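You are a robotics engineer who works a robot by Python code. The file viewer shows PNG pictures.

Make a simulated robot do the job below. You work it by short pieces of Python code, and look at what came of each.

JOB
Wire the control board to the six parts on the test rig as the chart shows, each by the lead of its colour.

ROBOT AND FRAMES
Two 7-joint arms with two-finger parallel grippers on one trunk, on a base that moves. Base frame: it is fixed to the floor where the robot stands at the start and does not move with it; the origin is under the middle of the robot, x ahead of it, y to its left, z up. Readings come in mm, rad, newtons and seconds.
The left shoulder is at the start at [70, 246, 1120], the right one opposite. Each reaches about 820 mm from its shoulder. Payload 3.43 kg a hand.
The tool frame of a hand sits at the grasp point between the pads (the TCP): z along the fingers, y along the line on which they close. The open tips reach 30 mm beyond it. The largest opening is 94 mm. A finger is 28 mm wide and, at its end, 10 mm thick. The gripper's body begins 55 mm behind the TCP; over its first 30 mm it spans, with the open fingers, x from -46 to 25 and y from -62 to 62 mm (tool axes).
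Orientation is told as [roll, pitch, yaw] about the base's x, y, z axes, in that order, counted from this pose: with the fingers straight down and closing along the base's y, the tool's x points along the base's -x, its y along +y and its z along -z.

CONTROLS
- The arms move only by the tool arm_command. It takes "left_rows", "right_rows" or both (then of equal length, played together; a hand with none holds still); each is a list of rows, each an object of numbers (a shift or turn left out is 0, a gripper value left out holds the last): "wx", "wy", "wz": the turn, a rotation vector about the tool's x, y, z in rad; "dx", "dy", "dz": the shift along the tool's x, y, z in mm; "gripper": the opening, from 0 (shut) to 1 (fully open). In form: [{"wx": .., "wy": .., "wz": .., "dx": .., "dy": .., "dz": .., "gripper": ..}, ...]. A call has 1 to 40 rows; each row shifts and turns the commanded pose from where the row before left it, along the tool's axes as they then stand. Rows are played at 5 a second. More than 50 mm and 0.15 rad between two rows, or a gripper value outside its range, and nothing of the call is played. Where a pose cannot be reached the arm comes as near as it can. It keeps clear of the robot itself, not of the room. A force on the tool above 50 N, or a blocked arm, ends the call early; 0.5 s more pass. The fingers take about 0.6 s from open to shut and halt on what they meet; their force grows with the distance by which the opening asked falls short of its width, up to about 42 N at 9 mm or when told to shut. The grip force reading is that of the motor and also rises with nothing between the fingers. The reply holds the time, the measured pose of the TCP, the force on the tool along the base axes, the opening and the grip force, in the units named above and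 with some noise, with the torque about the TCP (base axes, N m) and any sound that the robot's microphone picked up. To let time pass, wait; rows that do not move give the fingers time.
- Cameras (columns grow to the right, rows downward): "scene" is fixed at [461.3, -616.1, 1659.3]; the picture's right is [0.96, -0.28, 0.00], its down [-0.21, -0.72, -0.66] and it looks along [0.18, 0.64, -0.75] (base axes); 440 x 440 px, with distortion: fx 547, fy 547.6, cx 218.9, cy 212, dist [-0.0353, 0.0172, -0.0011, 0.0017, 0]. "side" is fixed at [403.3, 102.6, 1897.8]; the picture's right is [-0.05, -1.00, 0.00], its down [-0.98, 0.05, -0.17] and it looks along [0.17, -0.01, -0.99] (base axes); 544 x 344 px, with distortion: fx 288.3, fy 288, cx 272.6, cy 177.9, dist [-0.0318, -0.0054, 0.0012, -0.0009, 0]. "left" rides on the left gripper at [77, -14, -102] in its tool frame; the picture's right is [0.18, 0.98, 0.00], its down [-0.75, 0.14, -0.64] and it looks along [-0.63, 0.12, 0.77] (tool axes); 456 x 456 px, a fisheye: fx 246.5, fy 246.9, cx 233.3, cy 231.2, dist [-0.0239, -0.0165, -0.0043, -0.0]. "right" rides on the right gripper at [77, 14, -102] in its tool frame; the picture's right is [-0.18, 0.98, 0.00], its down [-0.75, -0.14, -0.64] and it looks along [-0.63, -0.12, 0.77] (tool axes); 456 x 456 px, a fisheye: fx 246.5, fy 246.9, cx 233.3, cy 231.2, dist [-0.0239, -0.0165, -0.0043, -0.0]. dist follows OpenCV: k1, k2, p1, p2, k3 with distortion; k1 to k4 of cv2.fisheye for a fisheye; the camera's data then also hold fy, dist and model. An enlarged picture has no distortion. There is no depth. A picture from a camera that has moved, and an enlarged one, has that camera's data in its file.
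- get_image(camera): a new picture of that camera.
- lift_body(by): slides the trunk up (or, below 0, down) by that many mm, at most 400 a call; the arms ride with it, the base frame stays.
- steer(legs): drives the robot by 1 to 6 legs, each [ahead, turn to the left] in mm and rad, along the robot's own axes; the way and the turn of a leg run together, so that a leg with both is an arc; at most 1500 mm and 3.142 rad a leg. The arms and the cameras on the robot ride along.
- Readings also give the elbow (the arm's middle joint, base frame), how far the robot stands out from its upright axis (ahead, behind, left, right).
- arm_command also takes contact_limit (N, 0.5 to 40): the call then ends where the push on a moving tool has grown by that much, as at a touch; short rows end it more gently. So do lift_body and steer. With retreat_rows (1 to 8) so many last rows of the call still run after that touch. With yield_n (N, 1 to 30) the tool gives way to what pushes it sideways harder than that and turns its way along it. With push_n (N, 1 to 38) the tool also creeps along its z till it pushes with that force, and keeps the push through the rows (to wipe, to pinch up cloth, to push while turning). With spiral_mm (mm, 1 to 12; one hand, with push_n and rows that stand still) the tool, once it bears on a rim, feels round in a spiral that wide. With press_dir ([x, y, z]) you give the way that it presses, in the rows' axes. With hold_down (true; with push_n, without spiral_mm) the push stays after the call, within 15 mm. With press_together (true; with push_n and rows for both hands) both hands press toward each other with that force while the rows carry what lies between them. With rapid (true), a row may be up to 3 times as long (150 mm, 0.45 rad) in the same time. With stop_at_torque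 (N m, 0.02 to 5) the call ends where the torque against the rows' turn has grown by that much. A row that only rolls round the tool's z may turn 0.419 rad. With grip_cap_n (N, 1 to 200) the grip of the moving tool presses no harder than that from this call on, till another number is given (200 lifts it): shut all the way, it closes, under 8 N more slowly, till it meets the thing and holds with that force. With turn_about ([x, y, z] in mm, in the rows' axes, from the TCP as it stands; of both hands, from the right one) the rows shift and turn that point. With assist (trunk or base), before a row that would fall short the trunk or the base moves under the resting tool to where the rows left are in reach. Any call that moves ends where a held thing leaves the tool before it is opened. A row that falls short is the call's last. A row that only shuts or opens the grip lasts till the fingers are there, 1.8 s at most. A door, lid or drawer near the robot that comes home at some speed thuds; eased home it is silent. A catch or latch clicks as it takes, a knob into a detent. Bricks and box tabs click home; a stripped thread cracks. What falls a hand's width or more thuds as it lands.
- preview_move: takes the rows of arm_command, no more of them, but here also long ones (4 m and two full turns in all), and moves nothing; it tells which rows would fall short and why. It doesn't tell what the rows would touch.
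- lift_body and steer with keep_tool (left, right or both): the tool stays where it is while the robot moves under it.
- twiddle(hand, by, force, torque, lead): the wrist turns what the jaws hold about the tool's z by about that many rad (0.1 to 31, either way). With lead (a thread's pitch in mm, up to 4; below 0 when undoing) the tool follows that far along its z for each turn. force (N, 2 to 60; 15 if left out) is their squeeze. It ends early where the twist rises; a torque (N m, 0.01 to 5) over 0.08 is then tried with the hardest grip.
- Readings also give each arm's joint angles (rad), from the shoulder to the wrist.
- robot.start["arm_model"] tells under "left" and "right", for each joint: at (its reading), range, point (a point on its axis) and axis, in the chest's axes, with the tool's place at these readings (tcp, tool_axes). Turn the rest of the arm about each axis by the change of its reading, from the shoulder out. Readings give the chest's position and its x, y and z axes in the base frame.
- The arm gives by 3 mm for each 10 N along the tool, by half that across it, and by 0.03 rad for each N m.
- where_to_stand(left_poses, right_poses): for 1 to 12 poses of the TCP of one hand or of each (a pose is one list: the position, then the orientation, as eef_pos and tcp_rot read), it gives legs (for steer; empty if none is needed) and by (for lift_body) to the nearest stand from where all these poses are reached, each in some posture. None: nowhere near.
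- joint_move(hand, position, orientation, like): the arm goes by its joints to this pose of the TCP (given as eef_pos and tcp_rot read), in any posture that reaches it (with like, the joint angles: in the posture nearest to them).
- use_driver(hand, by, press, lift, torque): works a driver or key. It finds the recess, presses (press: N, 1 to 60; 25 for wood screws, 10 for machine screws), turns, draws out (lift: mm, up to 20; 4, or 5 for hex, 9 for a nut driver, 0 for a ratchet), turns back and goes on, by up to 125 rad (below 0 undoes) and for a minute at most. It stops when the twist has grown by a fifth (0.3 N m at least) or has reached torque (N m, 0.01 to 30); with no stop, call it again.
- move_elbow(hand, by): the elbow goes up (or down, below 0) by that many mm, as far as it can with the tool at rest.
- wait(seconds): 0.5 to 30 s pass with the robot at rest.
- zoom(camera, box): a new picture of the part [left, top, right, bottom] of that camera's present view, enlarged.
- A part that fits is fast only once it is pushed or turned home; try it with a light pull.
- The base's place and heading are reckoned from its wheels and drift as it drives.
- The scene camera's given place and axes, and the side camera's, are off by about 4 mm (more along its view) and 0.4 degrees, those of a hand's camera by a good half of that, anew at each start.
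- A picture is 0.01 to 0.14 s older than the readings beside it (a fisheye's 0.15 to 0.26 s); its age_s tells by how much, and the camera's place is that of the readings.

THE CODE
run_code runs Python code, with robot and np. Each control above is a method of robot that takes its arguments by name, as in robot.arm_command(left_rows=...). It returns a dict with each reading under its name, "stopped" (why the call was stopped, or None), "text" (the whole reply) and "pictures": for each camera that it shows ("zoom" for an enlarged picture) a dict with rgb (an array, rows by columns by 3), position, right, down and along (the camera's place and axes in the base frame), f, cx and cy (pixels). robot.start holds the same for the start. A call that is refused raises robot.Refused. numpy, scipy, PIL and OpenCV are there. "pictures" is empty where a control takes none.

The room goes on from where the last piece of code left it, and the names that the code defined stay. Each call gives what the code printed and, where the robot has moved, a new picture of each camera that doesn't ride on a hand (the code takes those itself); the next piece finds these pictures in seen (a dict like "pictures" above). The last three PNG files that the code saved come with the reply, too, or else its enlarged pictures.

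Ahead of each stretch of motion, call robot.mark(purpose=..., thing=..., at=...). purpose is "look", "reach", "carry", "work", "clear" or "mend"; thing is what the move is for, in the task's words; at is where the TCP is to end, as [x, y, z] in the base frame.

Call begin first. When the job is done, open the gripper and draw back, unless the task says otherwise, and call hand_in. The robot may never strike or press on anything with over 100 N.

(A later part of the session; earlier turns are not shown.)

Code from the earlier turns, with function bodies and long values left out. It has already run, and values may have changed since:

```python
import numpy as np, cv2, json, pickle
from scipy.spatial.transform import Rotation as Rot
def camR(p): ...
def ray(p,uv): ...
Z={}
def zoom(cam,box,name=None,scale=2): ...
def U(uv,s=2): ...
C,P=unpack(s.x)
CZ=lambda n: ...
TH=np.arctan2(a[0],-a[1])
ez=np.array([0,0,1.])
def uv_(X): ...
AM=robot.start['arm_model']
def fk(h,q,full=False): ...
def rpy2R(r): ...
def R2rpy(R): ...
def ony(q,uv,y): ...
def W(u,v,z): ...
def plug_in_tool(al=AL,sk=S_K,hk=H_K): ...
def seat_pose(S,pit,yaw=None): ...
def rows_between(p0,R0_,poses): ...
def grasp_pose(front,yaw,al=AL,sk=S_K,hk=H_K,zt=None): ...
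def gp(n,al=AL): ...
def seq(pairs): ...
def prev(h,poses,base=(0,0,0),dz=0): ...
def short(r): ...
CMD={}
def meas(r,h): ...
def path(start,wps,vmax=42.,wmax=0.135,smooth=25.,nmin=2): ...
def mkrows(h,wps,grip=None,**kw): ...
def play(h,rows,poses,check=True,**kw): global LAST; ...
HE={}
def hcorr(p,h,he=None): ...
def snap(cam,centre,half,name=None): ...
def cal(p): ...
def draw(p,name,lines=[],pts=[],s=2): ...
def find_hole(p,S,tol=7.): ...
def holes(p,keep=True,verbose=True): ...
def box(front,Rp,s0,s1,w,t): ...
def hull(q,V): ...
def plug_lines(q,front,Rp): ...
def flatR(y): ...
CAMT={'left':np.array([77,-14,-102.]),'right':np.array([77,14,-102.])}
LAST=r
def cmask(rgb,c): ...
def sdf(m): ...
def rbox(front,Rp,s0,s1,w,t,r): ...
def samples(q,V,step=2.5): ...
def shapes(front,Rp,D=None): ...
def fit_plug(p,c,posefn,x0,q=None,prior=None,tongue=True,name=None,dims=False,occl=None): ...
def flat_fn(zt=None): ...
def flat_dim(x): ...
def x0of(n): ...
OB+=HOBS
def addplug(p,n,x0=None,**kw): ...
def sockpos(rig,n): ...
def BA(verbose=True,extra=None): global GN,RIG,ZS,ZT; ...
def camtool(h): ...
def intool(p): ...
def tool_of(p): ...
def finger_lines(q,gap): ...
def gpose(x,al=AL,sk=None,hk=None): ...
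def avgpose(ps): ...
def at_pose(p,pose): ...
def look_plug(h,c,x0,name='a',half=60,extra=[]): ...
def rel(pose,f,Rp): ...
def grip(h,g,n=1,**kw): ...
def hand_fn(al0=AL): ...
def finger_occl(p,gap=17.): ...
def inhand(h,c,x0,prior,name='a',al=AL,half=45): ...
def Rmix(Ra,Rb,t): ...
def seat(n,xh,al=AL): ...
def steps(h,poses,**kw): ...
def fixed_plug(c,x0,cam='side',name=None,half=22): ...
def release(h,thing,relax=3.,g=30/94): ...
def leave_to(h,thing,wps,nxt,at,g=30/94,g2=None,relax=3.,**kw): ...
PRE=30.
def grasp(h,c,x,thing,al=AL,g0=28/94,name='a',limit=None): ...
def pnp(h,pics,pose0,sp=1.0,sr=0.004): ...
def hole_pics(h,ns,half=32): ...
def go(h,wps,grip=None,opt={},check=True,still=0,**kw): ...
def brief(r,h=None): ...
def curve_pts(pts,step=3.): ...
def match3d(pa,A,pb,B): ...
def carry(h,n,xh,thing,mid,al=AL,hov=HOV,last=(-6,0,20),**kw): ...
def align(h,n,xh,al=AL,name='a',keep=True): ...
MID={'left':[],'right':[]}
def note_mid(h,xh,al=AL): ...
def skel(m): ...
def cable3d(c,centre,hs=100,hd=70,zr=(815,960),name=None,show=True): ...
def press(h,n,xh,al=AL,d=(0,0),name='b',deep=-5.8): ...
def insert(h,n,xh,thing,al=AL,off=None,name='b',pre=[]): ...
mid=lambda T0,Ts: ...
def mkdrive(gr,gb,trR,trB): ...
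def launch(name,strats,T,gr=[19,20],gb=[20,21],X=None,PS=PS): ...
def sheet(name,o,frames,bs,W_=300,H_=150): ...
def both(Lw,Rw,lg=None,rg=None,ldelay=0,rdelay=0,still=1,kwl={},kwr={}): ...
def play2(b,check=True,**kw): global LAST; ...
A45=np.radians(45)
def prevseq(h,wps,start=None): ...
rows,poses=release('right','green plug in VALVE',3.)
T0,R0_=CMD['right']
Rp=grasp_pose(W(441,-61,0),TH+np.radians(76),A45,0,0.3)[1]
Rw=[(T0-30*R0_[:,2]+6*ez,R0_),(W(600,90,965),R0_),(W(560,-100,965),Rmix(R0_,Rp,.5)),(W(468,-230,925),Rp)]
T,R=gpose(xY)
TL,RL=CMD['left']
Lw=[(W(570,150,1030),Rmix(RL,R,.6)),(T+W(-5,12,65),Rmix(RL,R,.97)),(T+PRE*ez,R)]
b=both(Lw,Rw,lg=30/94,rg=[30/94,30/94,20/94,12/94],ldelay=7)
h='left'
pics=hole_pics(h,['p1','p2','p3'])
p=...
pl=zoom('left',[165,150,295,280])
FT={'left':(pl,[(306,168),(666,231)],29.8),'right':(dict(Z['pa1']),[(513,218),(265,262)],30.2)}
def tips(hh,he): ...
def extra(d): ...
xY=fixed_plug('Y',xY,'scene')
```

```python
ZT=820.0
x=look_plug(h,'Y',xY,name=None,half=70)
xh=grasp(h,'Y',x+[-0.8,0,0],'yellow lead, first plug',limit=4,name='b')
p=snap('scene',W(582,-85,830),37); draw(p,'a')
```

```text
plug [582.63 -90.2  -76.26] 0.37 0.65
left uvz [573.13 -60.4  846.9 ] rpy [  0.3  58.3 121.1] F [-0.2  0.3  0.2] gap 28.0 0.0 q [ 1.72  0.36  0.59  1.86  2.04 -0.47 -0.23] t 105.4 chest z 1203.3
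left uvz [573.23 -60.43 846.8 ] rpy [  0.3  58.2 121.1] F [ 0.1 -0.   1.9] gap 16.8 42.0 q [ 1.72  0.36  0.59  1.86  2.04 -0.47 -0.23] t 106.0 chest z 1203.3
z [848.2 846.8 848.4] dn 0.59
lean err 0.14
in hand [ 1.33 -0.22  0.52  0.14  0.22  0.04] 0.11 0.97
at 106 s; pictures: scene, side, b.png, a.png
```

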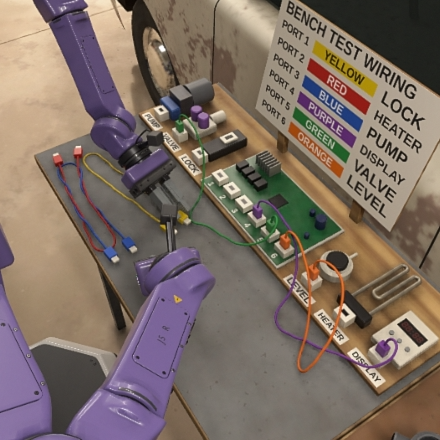

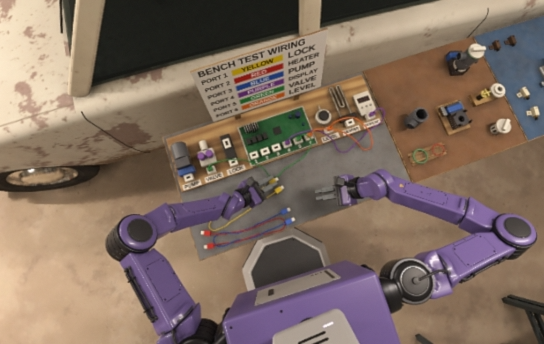

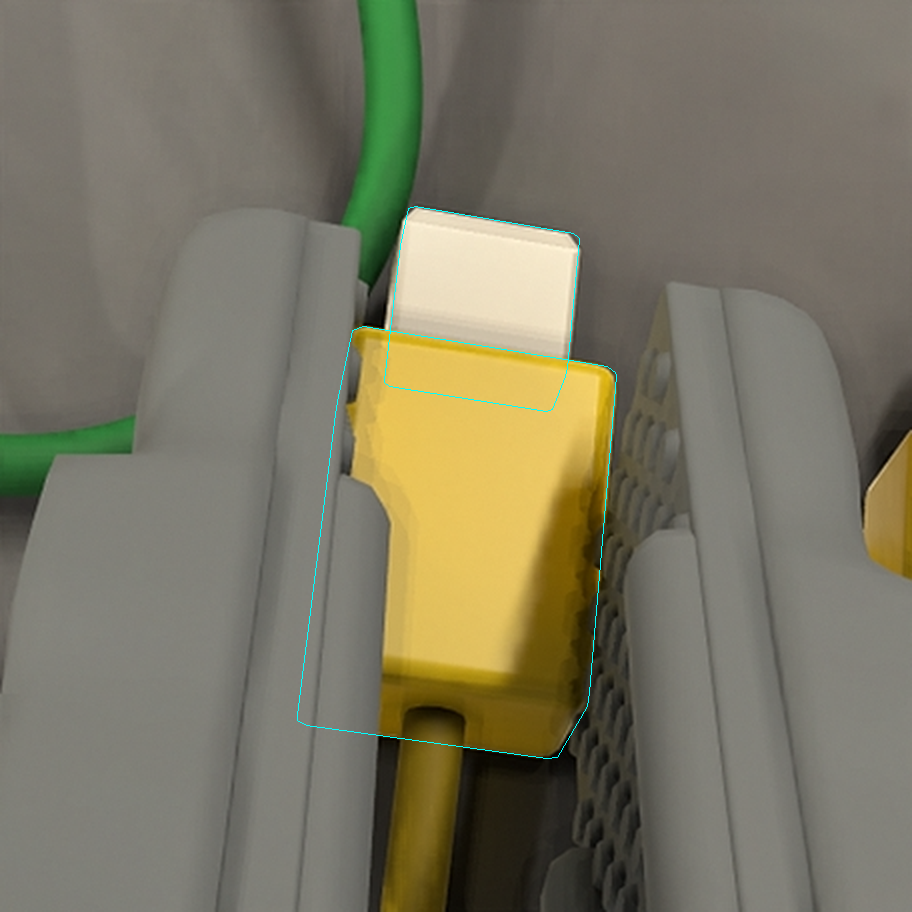

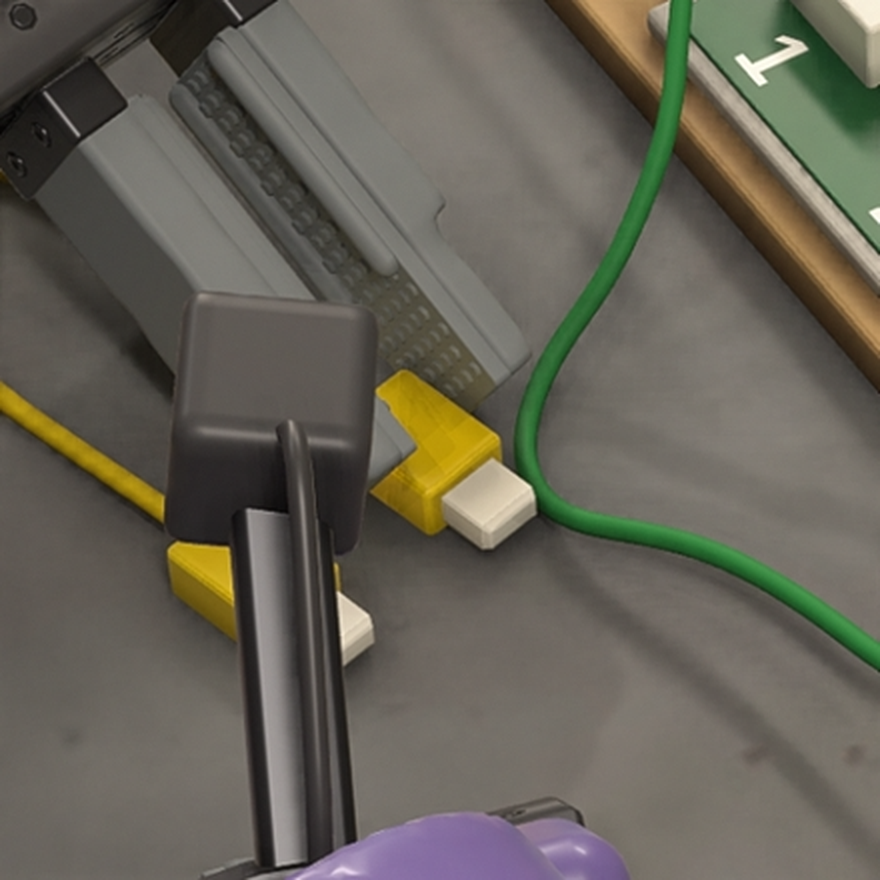

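```python
note_mid('left',xh)
r=carry(h,'LOCK',xh,'yellow lead, plug for LOCK',lambda T0,Ts:[(T0+W(-8,18,50),0.12),(Ts+W(-100,25,30),0.9)],last=(-42,24,0),hov=17.5)
align(h,'LOCK',xh)
draw(robot.get_image(camera=h)['pictures'][h],'c')
```

```text
PREVIEW left hand would fall short: row 14, 15, 16, 17, 18 (row 14: the arm would meet the robot's body; short by 7.0 mm and 0.14 rad; another posture of the arm reaches the last pose; with assist the robot looks for a place from which the rows are in reach)
Traceback (most recent call last):
  File "code73", line 3, in <module>
    r=carry(h,'LOCK',xh,'yellow lead, plug for LOCK',lambda T0,Ts:[(T0+W(-8,18,50),0.12),(Ts+W(-100,25,30),0.9)],last=(-42,24,0),hov=17.5)
  File "code47", line 8, in carry
    return go(h,wps,still=2,**kw)
  File "code45", line 4, in go
    r=play(h,rows,poses,check,**opt); brief(r,h)
  File "code20", line 41, in play
    if 'every row' not in pv['text']: print('PREVIEW',pv['text']); raise RuntimeError('short')
                                                                   ^^^^^^^^^^^^^^^^^^^^^^^^^^^
RuntimeError: short
at 106 s; pictures: scene, side
```

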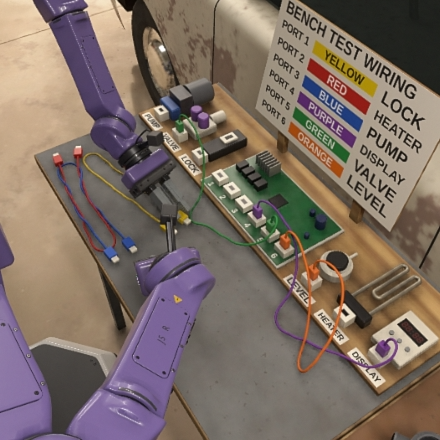

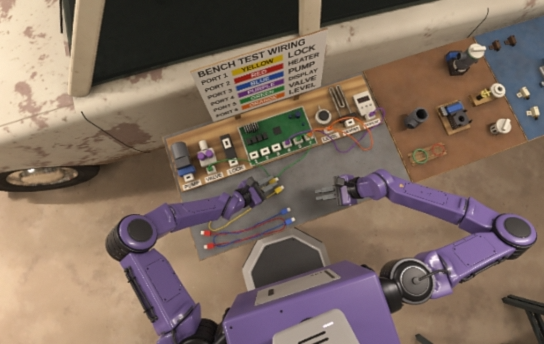

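```python
def chest(r=None):
    r=r or LAST; return np.array(r['chest position']),np.array(r['chest axes']).T
def ik(h,T,R,q0,it=60):
    c,Rc=chest(); T=Rc.T@(T-c); R=Rc.T@R; q=np.array(q0,float); rg=np.array(AM[h]['range'])
    for _ in range(it):
        t,Rt,pts,ax=fk(h,q,True); e=np.r_[(T-t)/300,Rot.from_matrix(R@Rt.T).as_rotvec()]
        if np.abs(e).max()<1e-3: return q,True
        J=np.r_[np.cross(ax,t-pts).T/300,ax.T]; dq=J.T@np.linalg.solve(J@J.T+1e-3*np.eye(6),e); dq*=min(1,.3/np.abs(dq).max()); q=np.clip(q+dq,rg[:,0],rg[:,1])
    return q,False
def elbow(h,q): c,Rc=chest(); return uv_(c+Rc@fk(h,q,True)[2][3])
Ts,Rs=seat('LOCK',xh); T0,R0_=CMD[h]; q0=np.array(LAST['left_joint angles']); print('elbow now',elbow(h,q0),uv_(LAST['left_elbow']))
wps=[(T0+W(-8,18,50),Rmix(R0_,Rs,.12)),(Ts+W(-100,25,30),Rmix(R0_,Rs,.9)),(Ts+W(-42,24,17),Rs),(Ts+17*ez,Rs)]
q=q0
for T,R in path(CMD[h],wps)[0][::2]:
    q,ok=ik(h,T,R,q); print(ok,q,elbow(h,q).round(0))
rng=np.random.default_rng(0); rg=np.array(AM[h]['range']); sol=[]
for i in range(60):
    q,ok=ik(h,Ts,Rs,rng.uniform(rg[:,0],rg[:,1]),100)
    if ok: sol.append(np.r_[q,elbow(h,q)])
sol=np.array(sol); print(sol[np.lexsort((sol[:,9],sol[:,5]>0))][::2].round(1))
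```

```text
elbow now [ 502.11  293.3  1219.14] [ 501.02  292.06 1217.1 ]
True [ 1.76  0.35  0.57  1.88  2.03 -0.45 -0.25] [ 502.  292. 1230.]
True [ 1.99  0.33  0.51  2.01  1.96 -0.32 -0.32] [ 489.  287. 1293.]
True [ 2.1   0.27  0.47  2.03  1.79 -0.2  -0.34] [ 481.  273. 1323.]
True [ 2.19  0.2   0.44  2.05  1.62 -0.1  -0.35] [ 472.  253. 1348.]
True [ 2.28  0.1   0.41  2.08  1.5  -0.03 -0.38] [ 459.  226. 1371.]
True [ 2.31  0.09  0.44  2.12  1.31  0.15 -0.48] [ 453.  223. 1379.]
True [ 2.36  0.03  0.44  2.16  1.12  0.28 -0.51] [ 444.  207. 1390.]
True [ 2.4  -0.04  0.44  2.21  0.93  0.41 -0.54] [ 435.  186. 1398.]
True [ 2.38 -0.16  0.39  2.14  0.82  0.47 -0.61] [ 434.  152. 1390.]
True [ 2.32 -0.33  0.3   1.91  1.01  0.34 -0.74] [ 434.  109. 1367.]
[[   0.7    0.5    2.1    1.8   -2.2   -1.8    1.6  405.   320.9 1001.9]
 [   1.3    0.6    1.5    1.8   -2.    -1.5    1.9  471.   344.7 1122.4]
 [   2.     0.1    0.6    1.8   -1.9   -0.8    2.3  491.2  226.1 1311.1]
 [   0.7    0.5    2.1    1.8   -0.2    1.8   -2.6  408.9  323.7 1006.9]
 [   1.2    0.6    1.6    1.8    0.1    1.6   -2.2  461.8  346.  1099.6]
 [   1.4    0.6    1.3    1.8    0.3    1.4   -2.   481.7  339.  1153.4]
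 [   1.8    0.4    0.8    1.8    0.7    1.1   -1.6  499.2  289.5 1252.3]
 [   2.2   -0.2    0.4    1.8    1.     0.5   -1.   465.8  150.2 1344.5]]
at 106 s; pictures: none, as the robot has not moved
```

```python
def Ryp(Ra,Rb,a,b):
    ea,eb=R2rpy(Ra),R2rpy(Rb); d=(eb-ea+np.pi)%(2*np.pi)-np.pi
    return rpy2R(ea+d*np.array([(a+b)/2,b,a]))
res_={}
for k,(m1,m2) in {'pitch first':((.1,.45),(.55,.95)),'pitch first2':((.05,.6),(.5,1.)),'yaw first':((.45,.1),(.95,.55)),'even':((.3,.3),(.7,.7))}.items():
    for back in(-100,-75):
        wps=[(T0+W(-4,12,40),Ryp(R0_,Rs,.03,.06)),(T0*.7+Ts*.3+W(-20,20,62),Ryp(R0_,Rs,*m1)),(Ts+W(back,15,45),Ryp(R0_,Rs,*m2)),(Ts+W(-48,24,18),Rs),(Ts+17*ez,Rs),(Ts-6*ez,Rs)]
        res_[k,back]=wps; print(k,back,short(robot.preview_move(left_rows=mkrows(h,wps)[0])))
```

```text
pitch first -100 ok
pitch first -75 ok
pitch first2 -100 ok
pitch first2 -75 ok
yaw first -100 ok
yaw first -75 ok
even -100 ok
even -75 ok
at 106 s; pictures: scene, side
```

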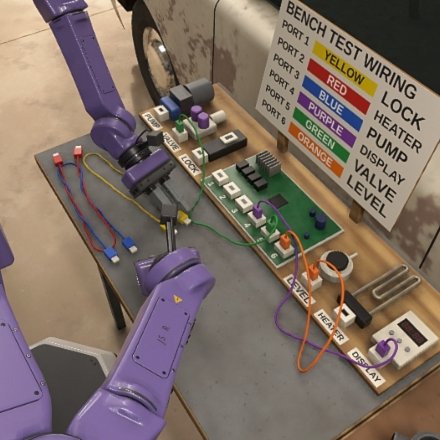

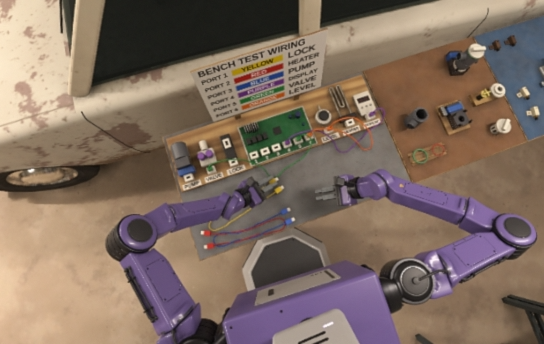

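```python
for k in['pitch first','even','yaw first']:
    q=q0; mc=1e9
    for T,R in path(CMD[h],res_[k,-100])[0]:
        q,ok=ik(h,T,R,q); mc=min(mc,np.linalg.norm(T+R@CAMT['left']-(CMD['right'][0]+CMD['right'][1]@CAMT['right'])))
    print(k,q,elbow(h,q).round(0),'camera gap',round(mc))
robot.mark(purpose='carry',thing='yellow lead, plug for LOCK',at=[float(a) for a in Ts])
r=go(h,res_['even',-100][:-2]+[(Ts+17.5*ez,Rs)],still=2)
align(h,'LOCK',xh)
draw(robot.get_image(camera=h)['pictures'][h],'c')
```

```text
pitch first [ 2.15 -0.14  0.4   1.83  0.97  0.55 -1.01] [ 472.  157. 1338.] camera gap 202
even [ 2.25 -0.4   0.24  1.83  0.95  0.3  -0.62] [ 439.   90. 1346.] camera gap 235
yaw first [ 2.25 -0.4   0.24  1.83  0.95  0.3  -0.62] [ 439.   90. 1346.] camera gap 265
left uvz [672.95  34.27 904.  ] rpy [  0.6 -31.7  16.2] F [-0.2  0.6 -0.5] gap 16.8 41.5 q [ 2.04  0.18  0.64  1.86  0.87  0.87 -1.4 ] t 111.2 chest z 1205.4
rows 23 err [ 1.12  0.75 -0.38] [ 0.22  0.19 -0.17]
no hole PUMP None
no hole p1 None
cam [673.01  34.46 903.9 ] read [672.95  34.27 904.  ] cmd [671.83  33.51 904.38]
pnp ['LOCK', 'p2', 'p3'] shift [ 0.54 -1.05 -0.63] [1.87 0.33 0.91] rms 0.16
tip - socket [ 1.58 -0.01  5.39] axis [  -0.26    0.63 -100.  ]
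at 111 s; pictures: scene, side, a.png, c.png
```

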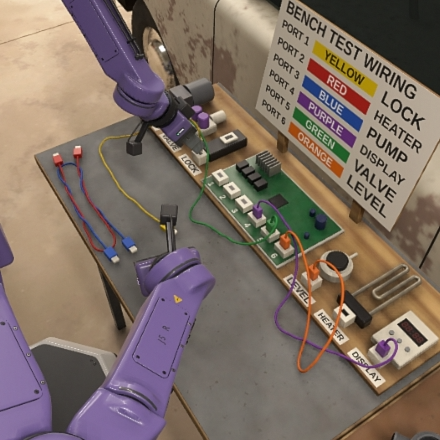

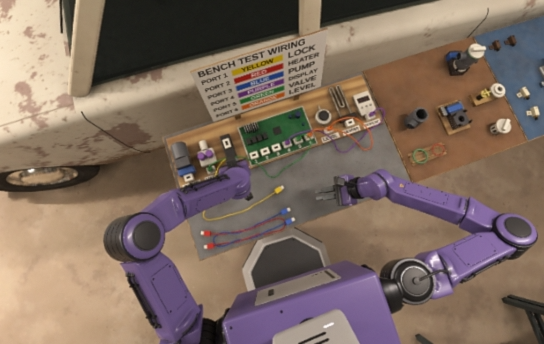

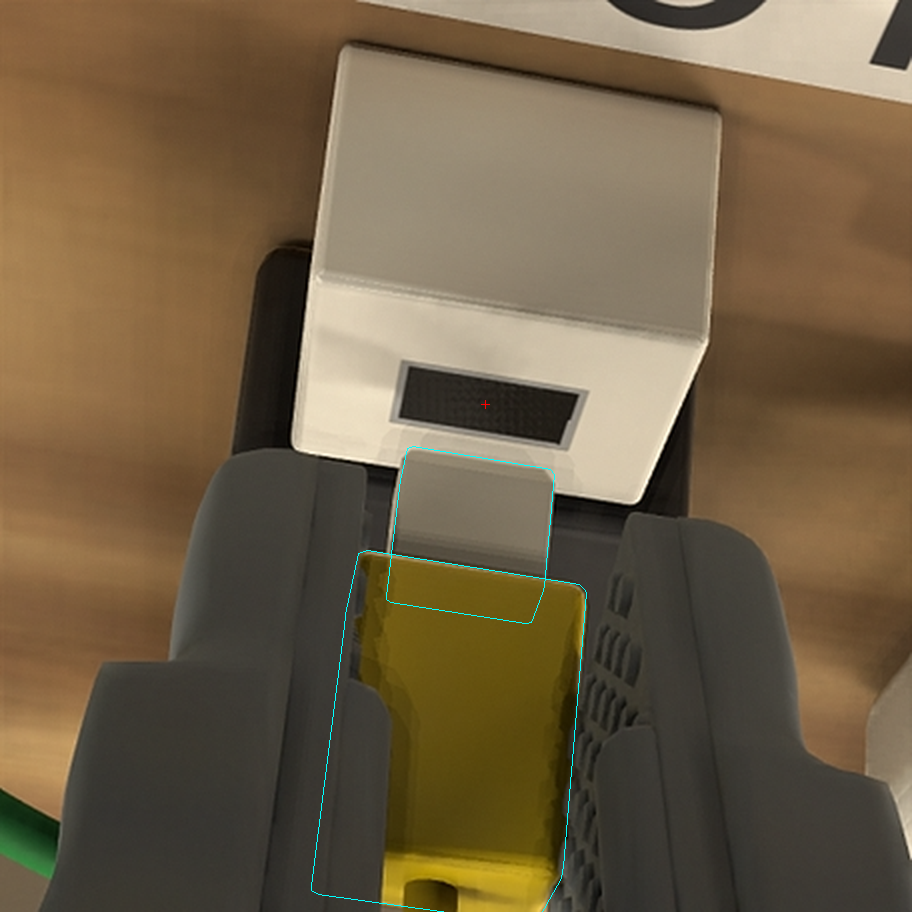

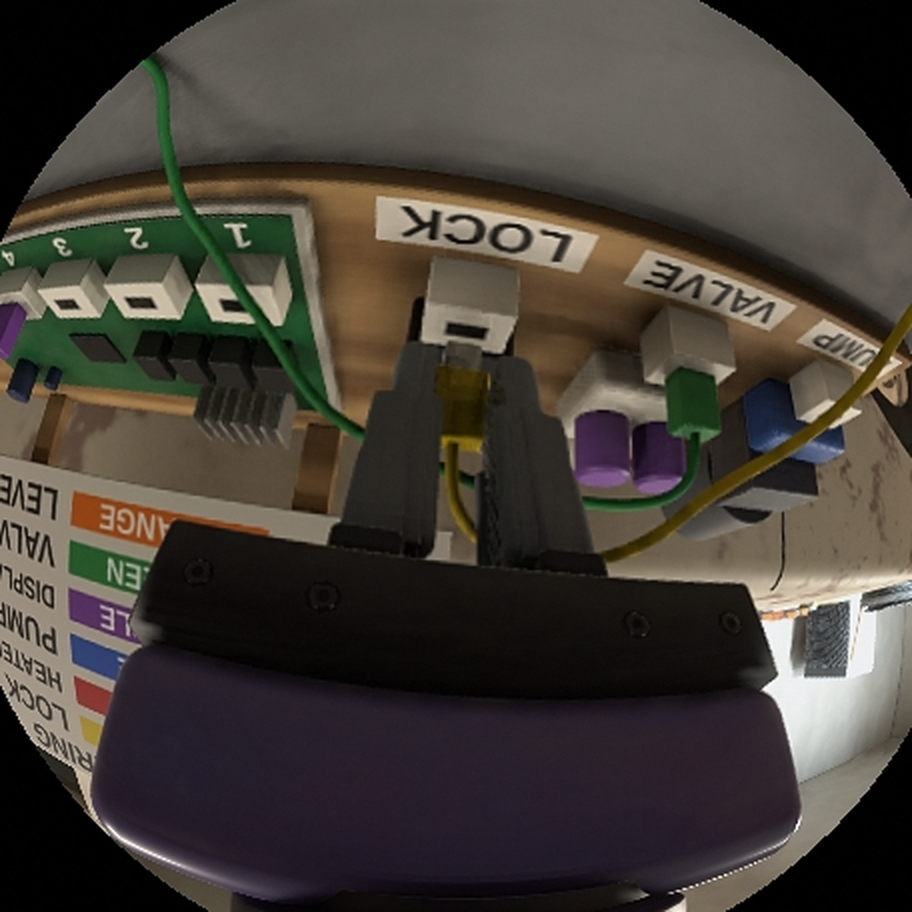

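```python
insert(h,'LOCK',xh,'yellow plug into LOCK socket',off=(0,0.2))
xY=fixed_plug('Y',[545,-101,-76],'side',half=45)
```

```text
left uvz [670.9   34.04 895.4 ] rpy [  0.1 -32.4  16.6] F [-0.2 -0.5  4. ] gap 16.8 41.6 q [ 2.02  0.17  0.63  1.86  0.82  0.87 -1.35] t 112.6 chest z 1205.5
entered: above seat 8.5
left uvz [670.92  33.41 886.7 ] rpy [  0.2 -32.8  16.7] F [2.5 0.3 7.6] gap 16.8 42.3 q [ 2.    0.16  0.63  1.85  0.79  0.88 -1.33] t 113.7 chest z 1205.5
['heard: snap']
pressed: above seat [-0.91 -0.1  -0.18] snap True
left uvz [671.49  33.56 887.  ] rpy [  0.  -32.   16.8] F [ 2.2 -0.7 -2.3] gap 16.8 42.1 q [ 2.    0.17  0.63  1.85  0.81  0.87 -1.34] t 114.4 chest z 1205.7
pulled: above seat [-0.34  0.04  0.12]
side plug [ 545.19 -100.76  -74.22] 0.44 0.52
at 114 s; pictures: scene, side, b.png
```

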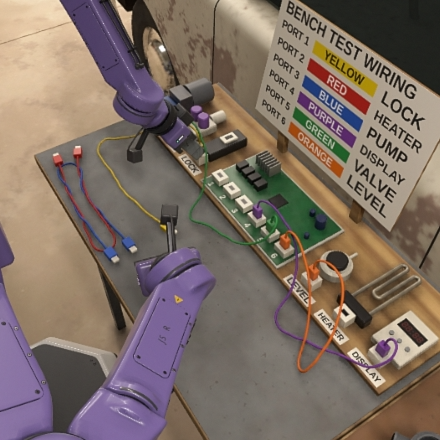

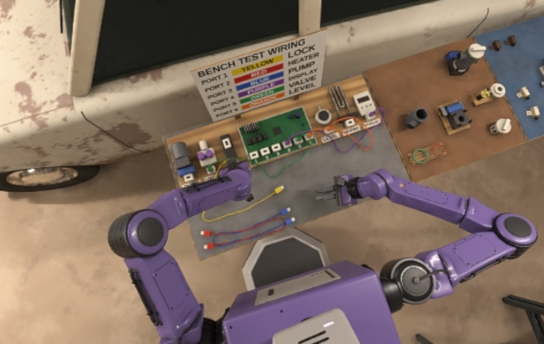

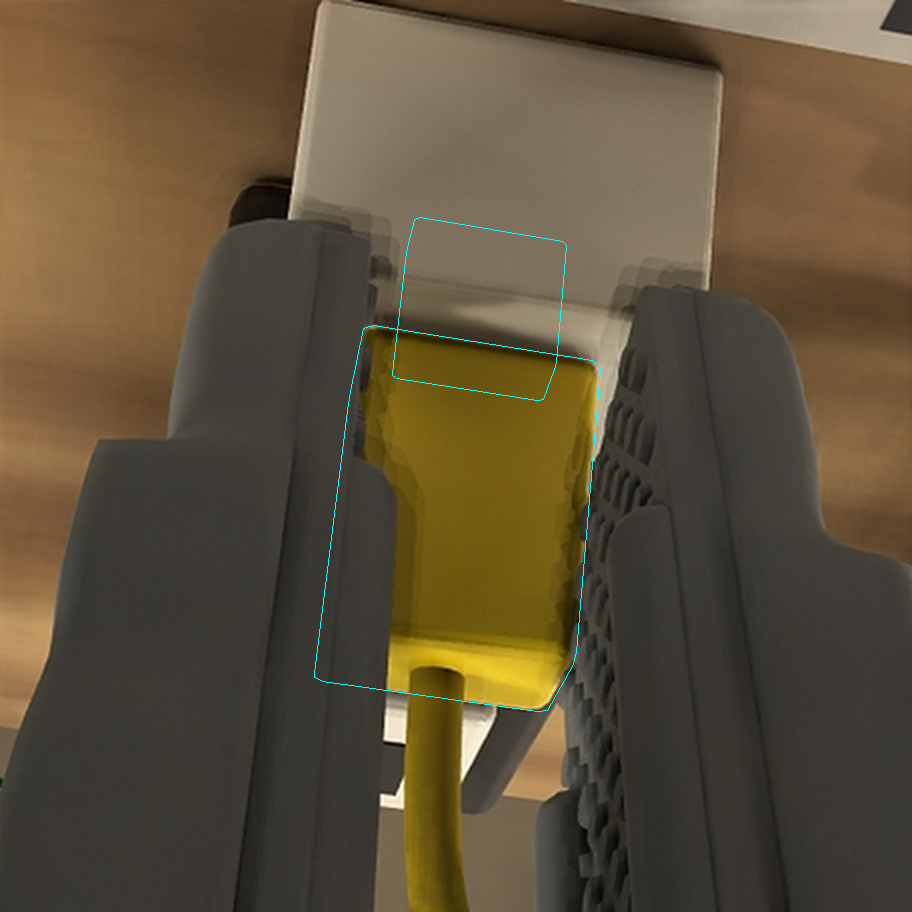

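```python
T,R=gpose(xY); T0,R0_=CMD[h]
wps=[(W(600,25,945),Ryp(R0_,R,.2,.12)),(W(555,-25,940),Ryp(R0_,R,.7,.65)),(T+W(0,5,52),Ryp(R0_,R,.97,.97)),(T+PRE*ez,R)]
print(prevseq(h,[(T0-30*R0_[:,2]+3*ez,R0_)]+wps+[(T,R)]))
r=leave_to(h,'yellow plug in LOCK',wps,'yellow lead, second plug',T,relax=1.5,still=1)
x=look_plug(h,'Y',xY,name='a',half=60)
xh=grasp(h,'Y',x,'yellow lead, second plug',name='b')
o=cable3d('G',W(650,-30,850),hs=70,hd=50,show=True,name='c')
```

```text
ok
left uvz [534.68 -71.02 881.2 ] rpy [  0.1  58.1 122.6] F [ 0.4 -0.1  0.9] gap 29.9 0.1 q [1.04 0.79 1.4  2.05 0.5  0.35 0.35] t 120.4 chest z 1204.9
rows 22 err [-1.94 -0.6   2.83] [-0.1  -0.03  0.13]
plug [ 545.38 -101.19  -74.78] 0.33 0.72
left uvz [535.87 -71.9  848.4 ] rpy [  0.1  58.3 122.1] F [0.1 0.4 0.5] gap 17.0 42.0 q [0.99 0.75 1.4  1.96 0.48 0.28 0.35] t 122.2 chest z 1204.8
z [847.4 848.4 848.4] dn 0.33
lean err 0.19
in hand [-0.51 -0.47  0.23  0.18 -0.53  0.04] 0.14 0.99
v 90.0 [(699, 908)]
v 75.0 [(702, 900)]
v 60.0 [(722, 825), (700, 905)]
v 45.0 [(719, 831), (707, 873)]
v 30.0 [(700, 886), (710, 848), (686, 932)]
v 15.0 [(683, 935), (700, 869), (691, 902)]
v 0.0 [(681, 918)]
v -15.0 [(681, 881)]
v -30.0 [(672, 907), (689, 815), (671, 886)]
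v -45.0 [(658, 857)]
v -60.0 [(643, 845)]
v -75.0 [(605, 821)]
v -90.0 [(594, 824)]
v -105.0 [(595, 826), (590, 859)]
v -120.0 [(595, 897)]
v -135.0 [(609, 832)]
v -150.0 [(593, 957)]
v -165.0 [(647, 914), (615, 837)]
v -195.0 [(622, 844)]
v -210.0 [(626, 850)]
at 122 s; pictures: scene, side, b.png, c1.png, c2.png
```

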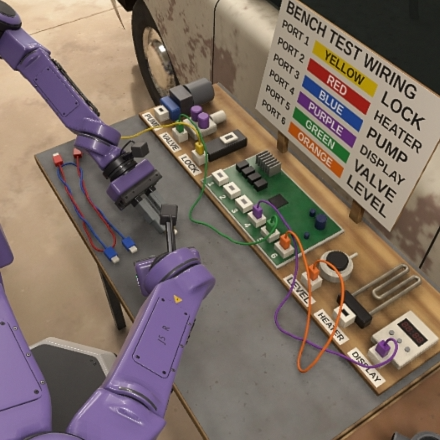

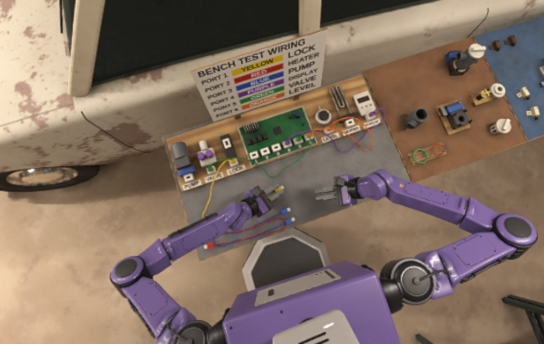

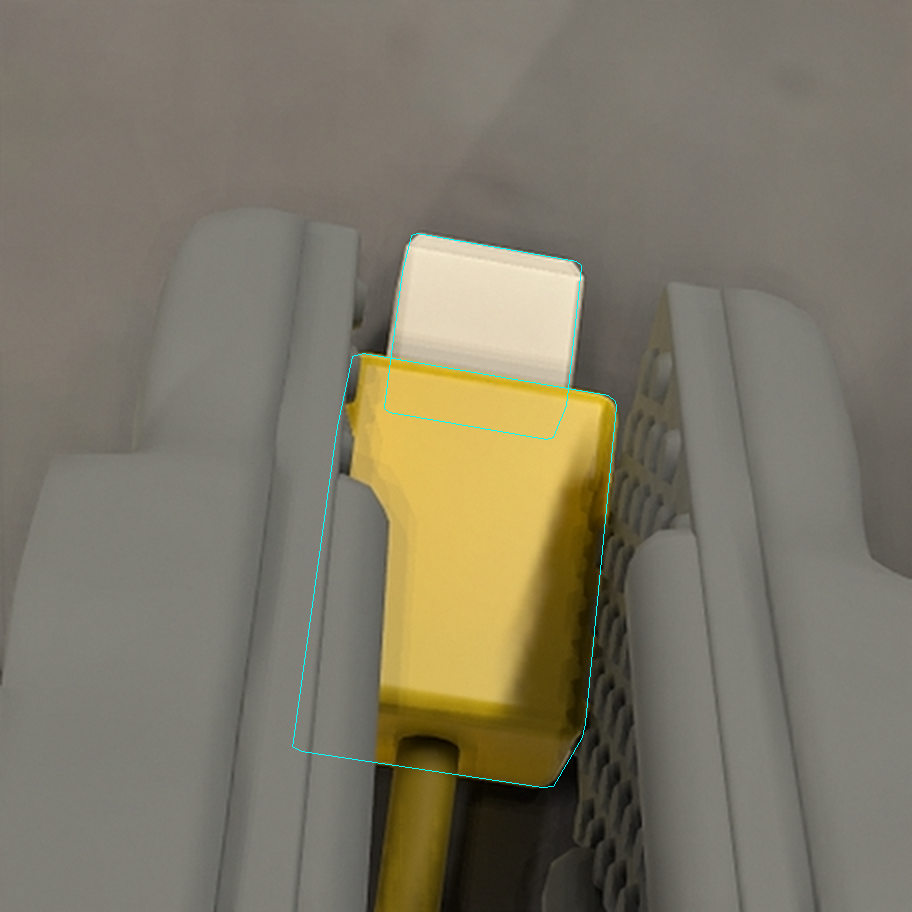

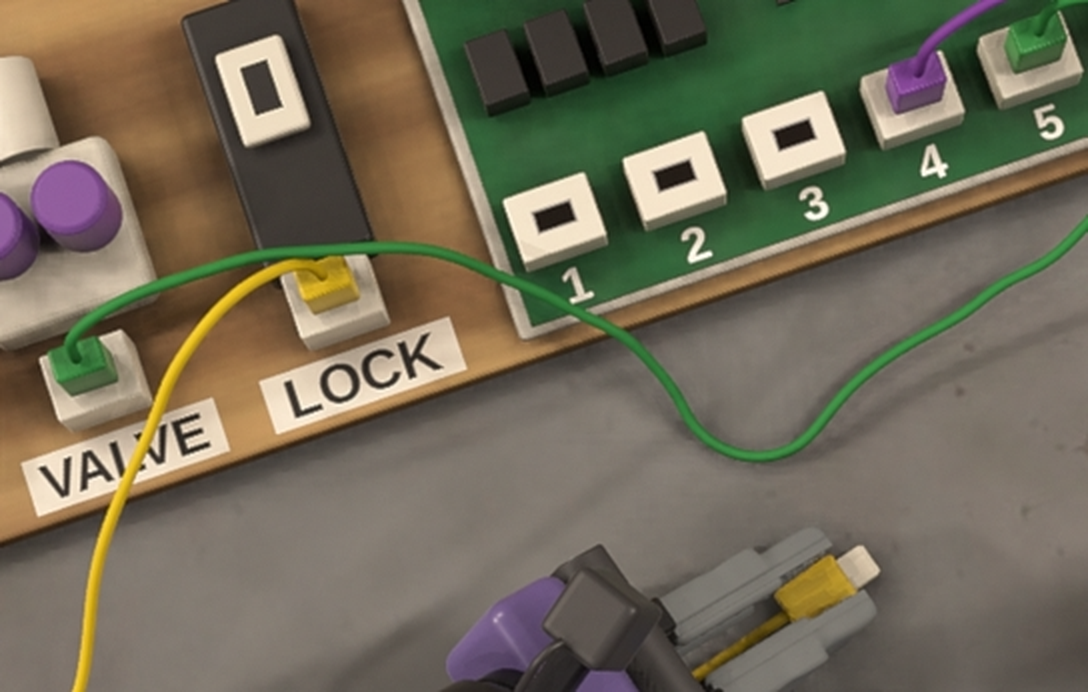

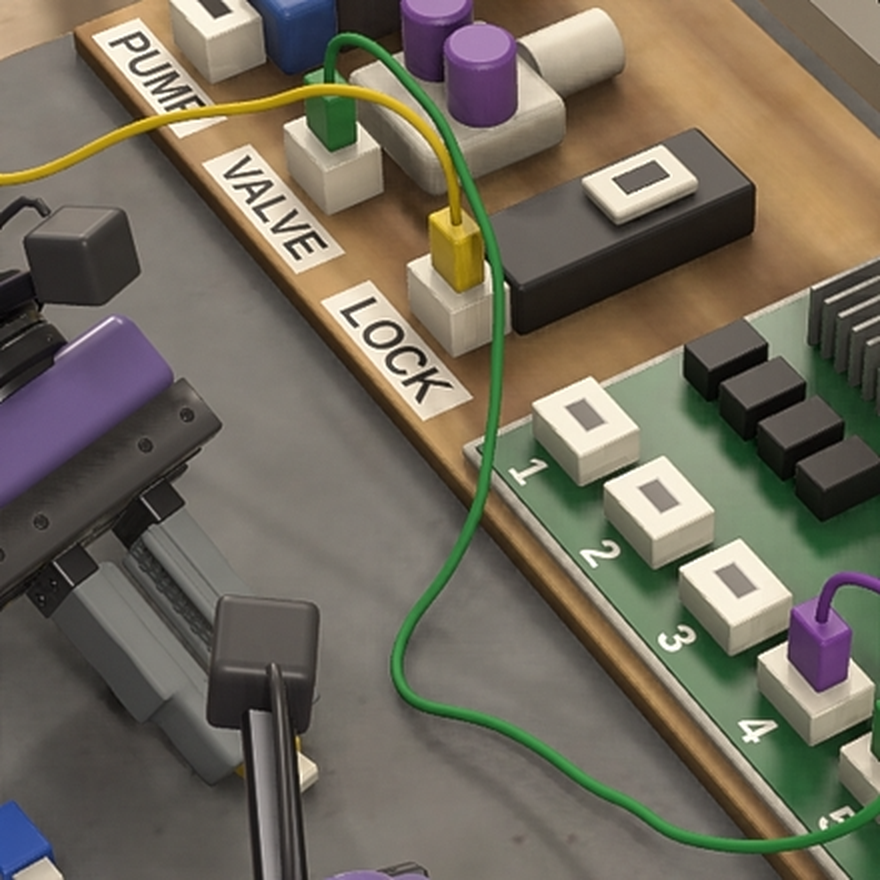

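```python
note_mid('left',xh)
Ts,Rs=seat('p1',xh); T0,R0_=CMD[h]
wps=[(T0+W(0,6,42),Ryp(R0_,Rs,.03,.06)),(W(570,-55,935),Ryp(R0_,Rs,.35,.35)),(Ts+W(-45,0,72),Ryp(R0_,Rs,.8,.8)),(Ts+W(4,0,58),Rs),(Ts+18*ez,Rs)]
print(prevseq(h,wps+[(Ts-6*ez,Rs)]))
robot.mark(purpose='carry',thing='yellow lead, plug for port 1',at=[float(a) for a in Ts])
r=go(h,wps,still=2)
align(h,'p1',xh)
draw(robot.get_image(camera=h)['pictures'][h],'c')
```

```text
ok
left uvz [670.71 -46.16 901.9 ] rpy [ -0.5 -31.9  16.6] F [ 0.4 -0.4 -1. ] gap 16.8 41.7 q [ 2.04 -0.09  0.66  1.69  1.08  0.82 -1.37] t 127.3 chest z 1204.2
rows 23 err [-0.76  1.16 -1.15] [ 0.1  -0.01 -0.34]
cam [670.19 -46.57 901.99] read [670.71 -46.16 901.9 ] cmd [671.47 -47.32 903.05]
pnp ['p1', 'p2', 'p3'] shift [ 1.   -0.92 -0.18] [ 0.49 -0.46 -0.49] rms 0.27
tip - socket [ 0.02 -0.02  5.73] axis [   0.08    0.22 -100.  ]
at 127 s; pictures: scene, side, a.png, c.png
```

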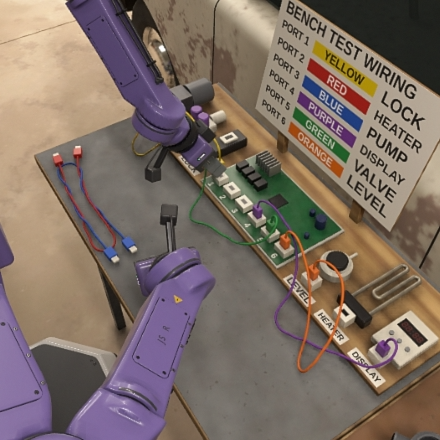

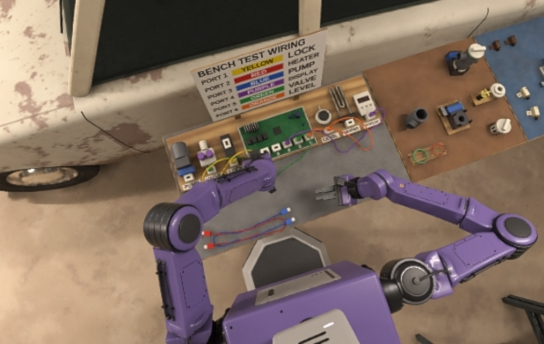

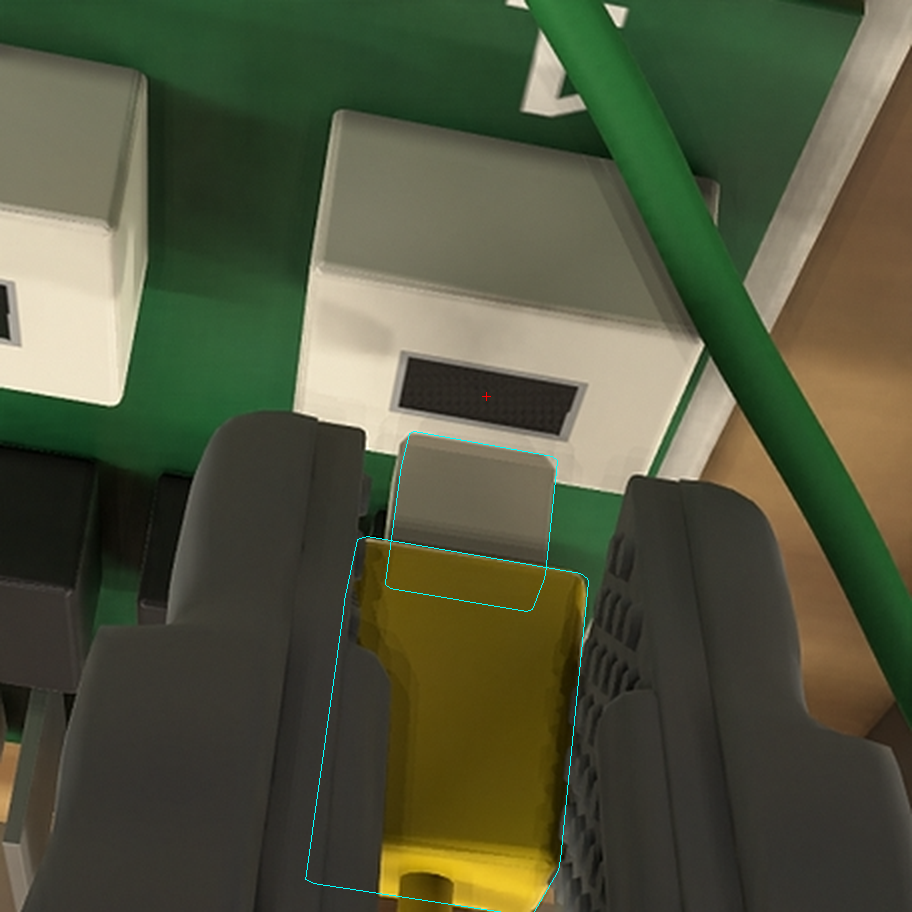

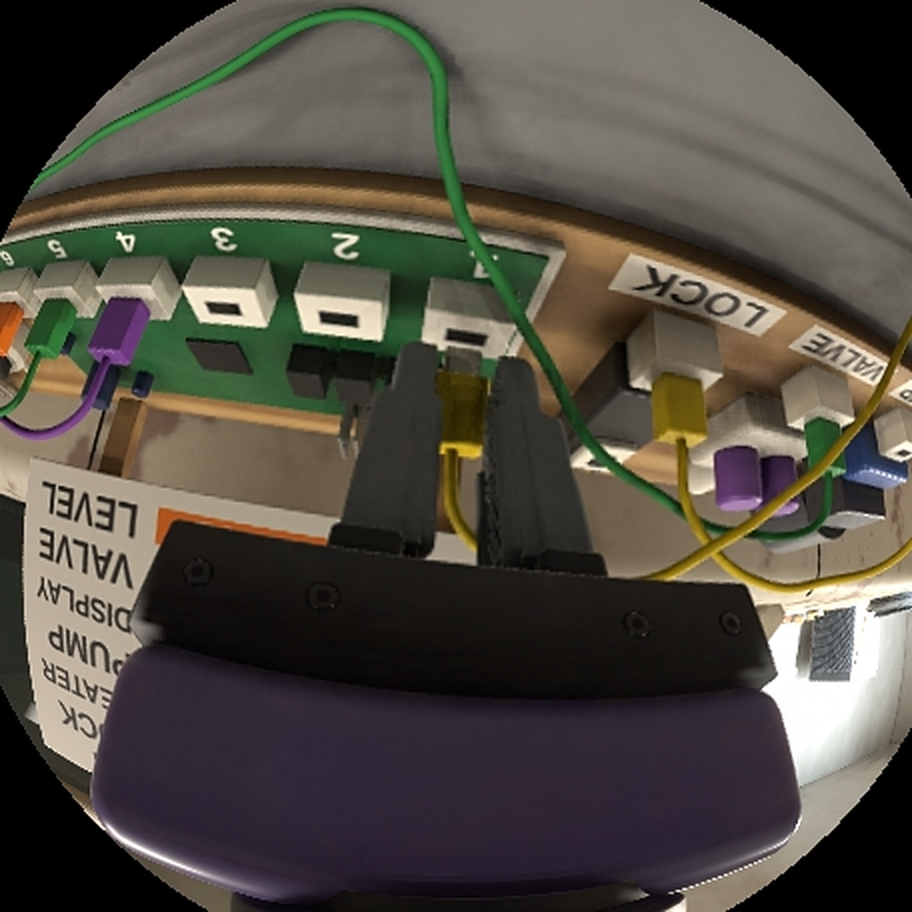

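```python
insert(h,'p1',xh,'yellow plug into port 1',off=(0,0.2))
p=snap('side',W(445,175,ZT),30,'sd_left'); draw(p,'a')
p=snap('scene',W(520,170,ZT),60); draw(p,'c')
```

```text
left uvz [671.18 -45.99 893.  ] rpy [ -0.6 -32.1  17.1] F [-1.  -0.1  3.9] gap 16.8 42.5 q [ 2.01 -0.11  0.65  1.67  1.06  0.82 -1.34] t 128.8 chest z 1203.8
entered: above seat 7.9
left uvz [670.64 -46.04 884.4 ] rpy [ -0.5 -32.4  17.1] F [-2.8  1.4 11.7] gap 16.8 41.6 q [ 1.99 -0.12  0.64  1.65  1.04  0.82 -1.33] t 130.1 chest z 1205.0
['heard: snap']
pressed: above seat [-0.83  1.28 -0.65] snap True
left uvz [671.96 -46.85 885.4 ] rpy [ -0.2 -31.4  16.9] F [-2.6  0.7 -6.4] gap 16.8 42.1 q [ 2.   -0.11  0.64  1.66  1.07  0.82 -1.35] t 130.7 chest z 1203.3
pulled: above seat [0.49 0.47 0.35]
at 131 s; pictures: scene, side, b.png, a.png, c.png
```

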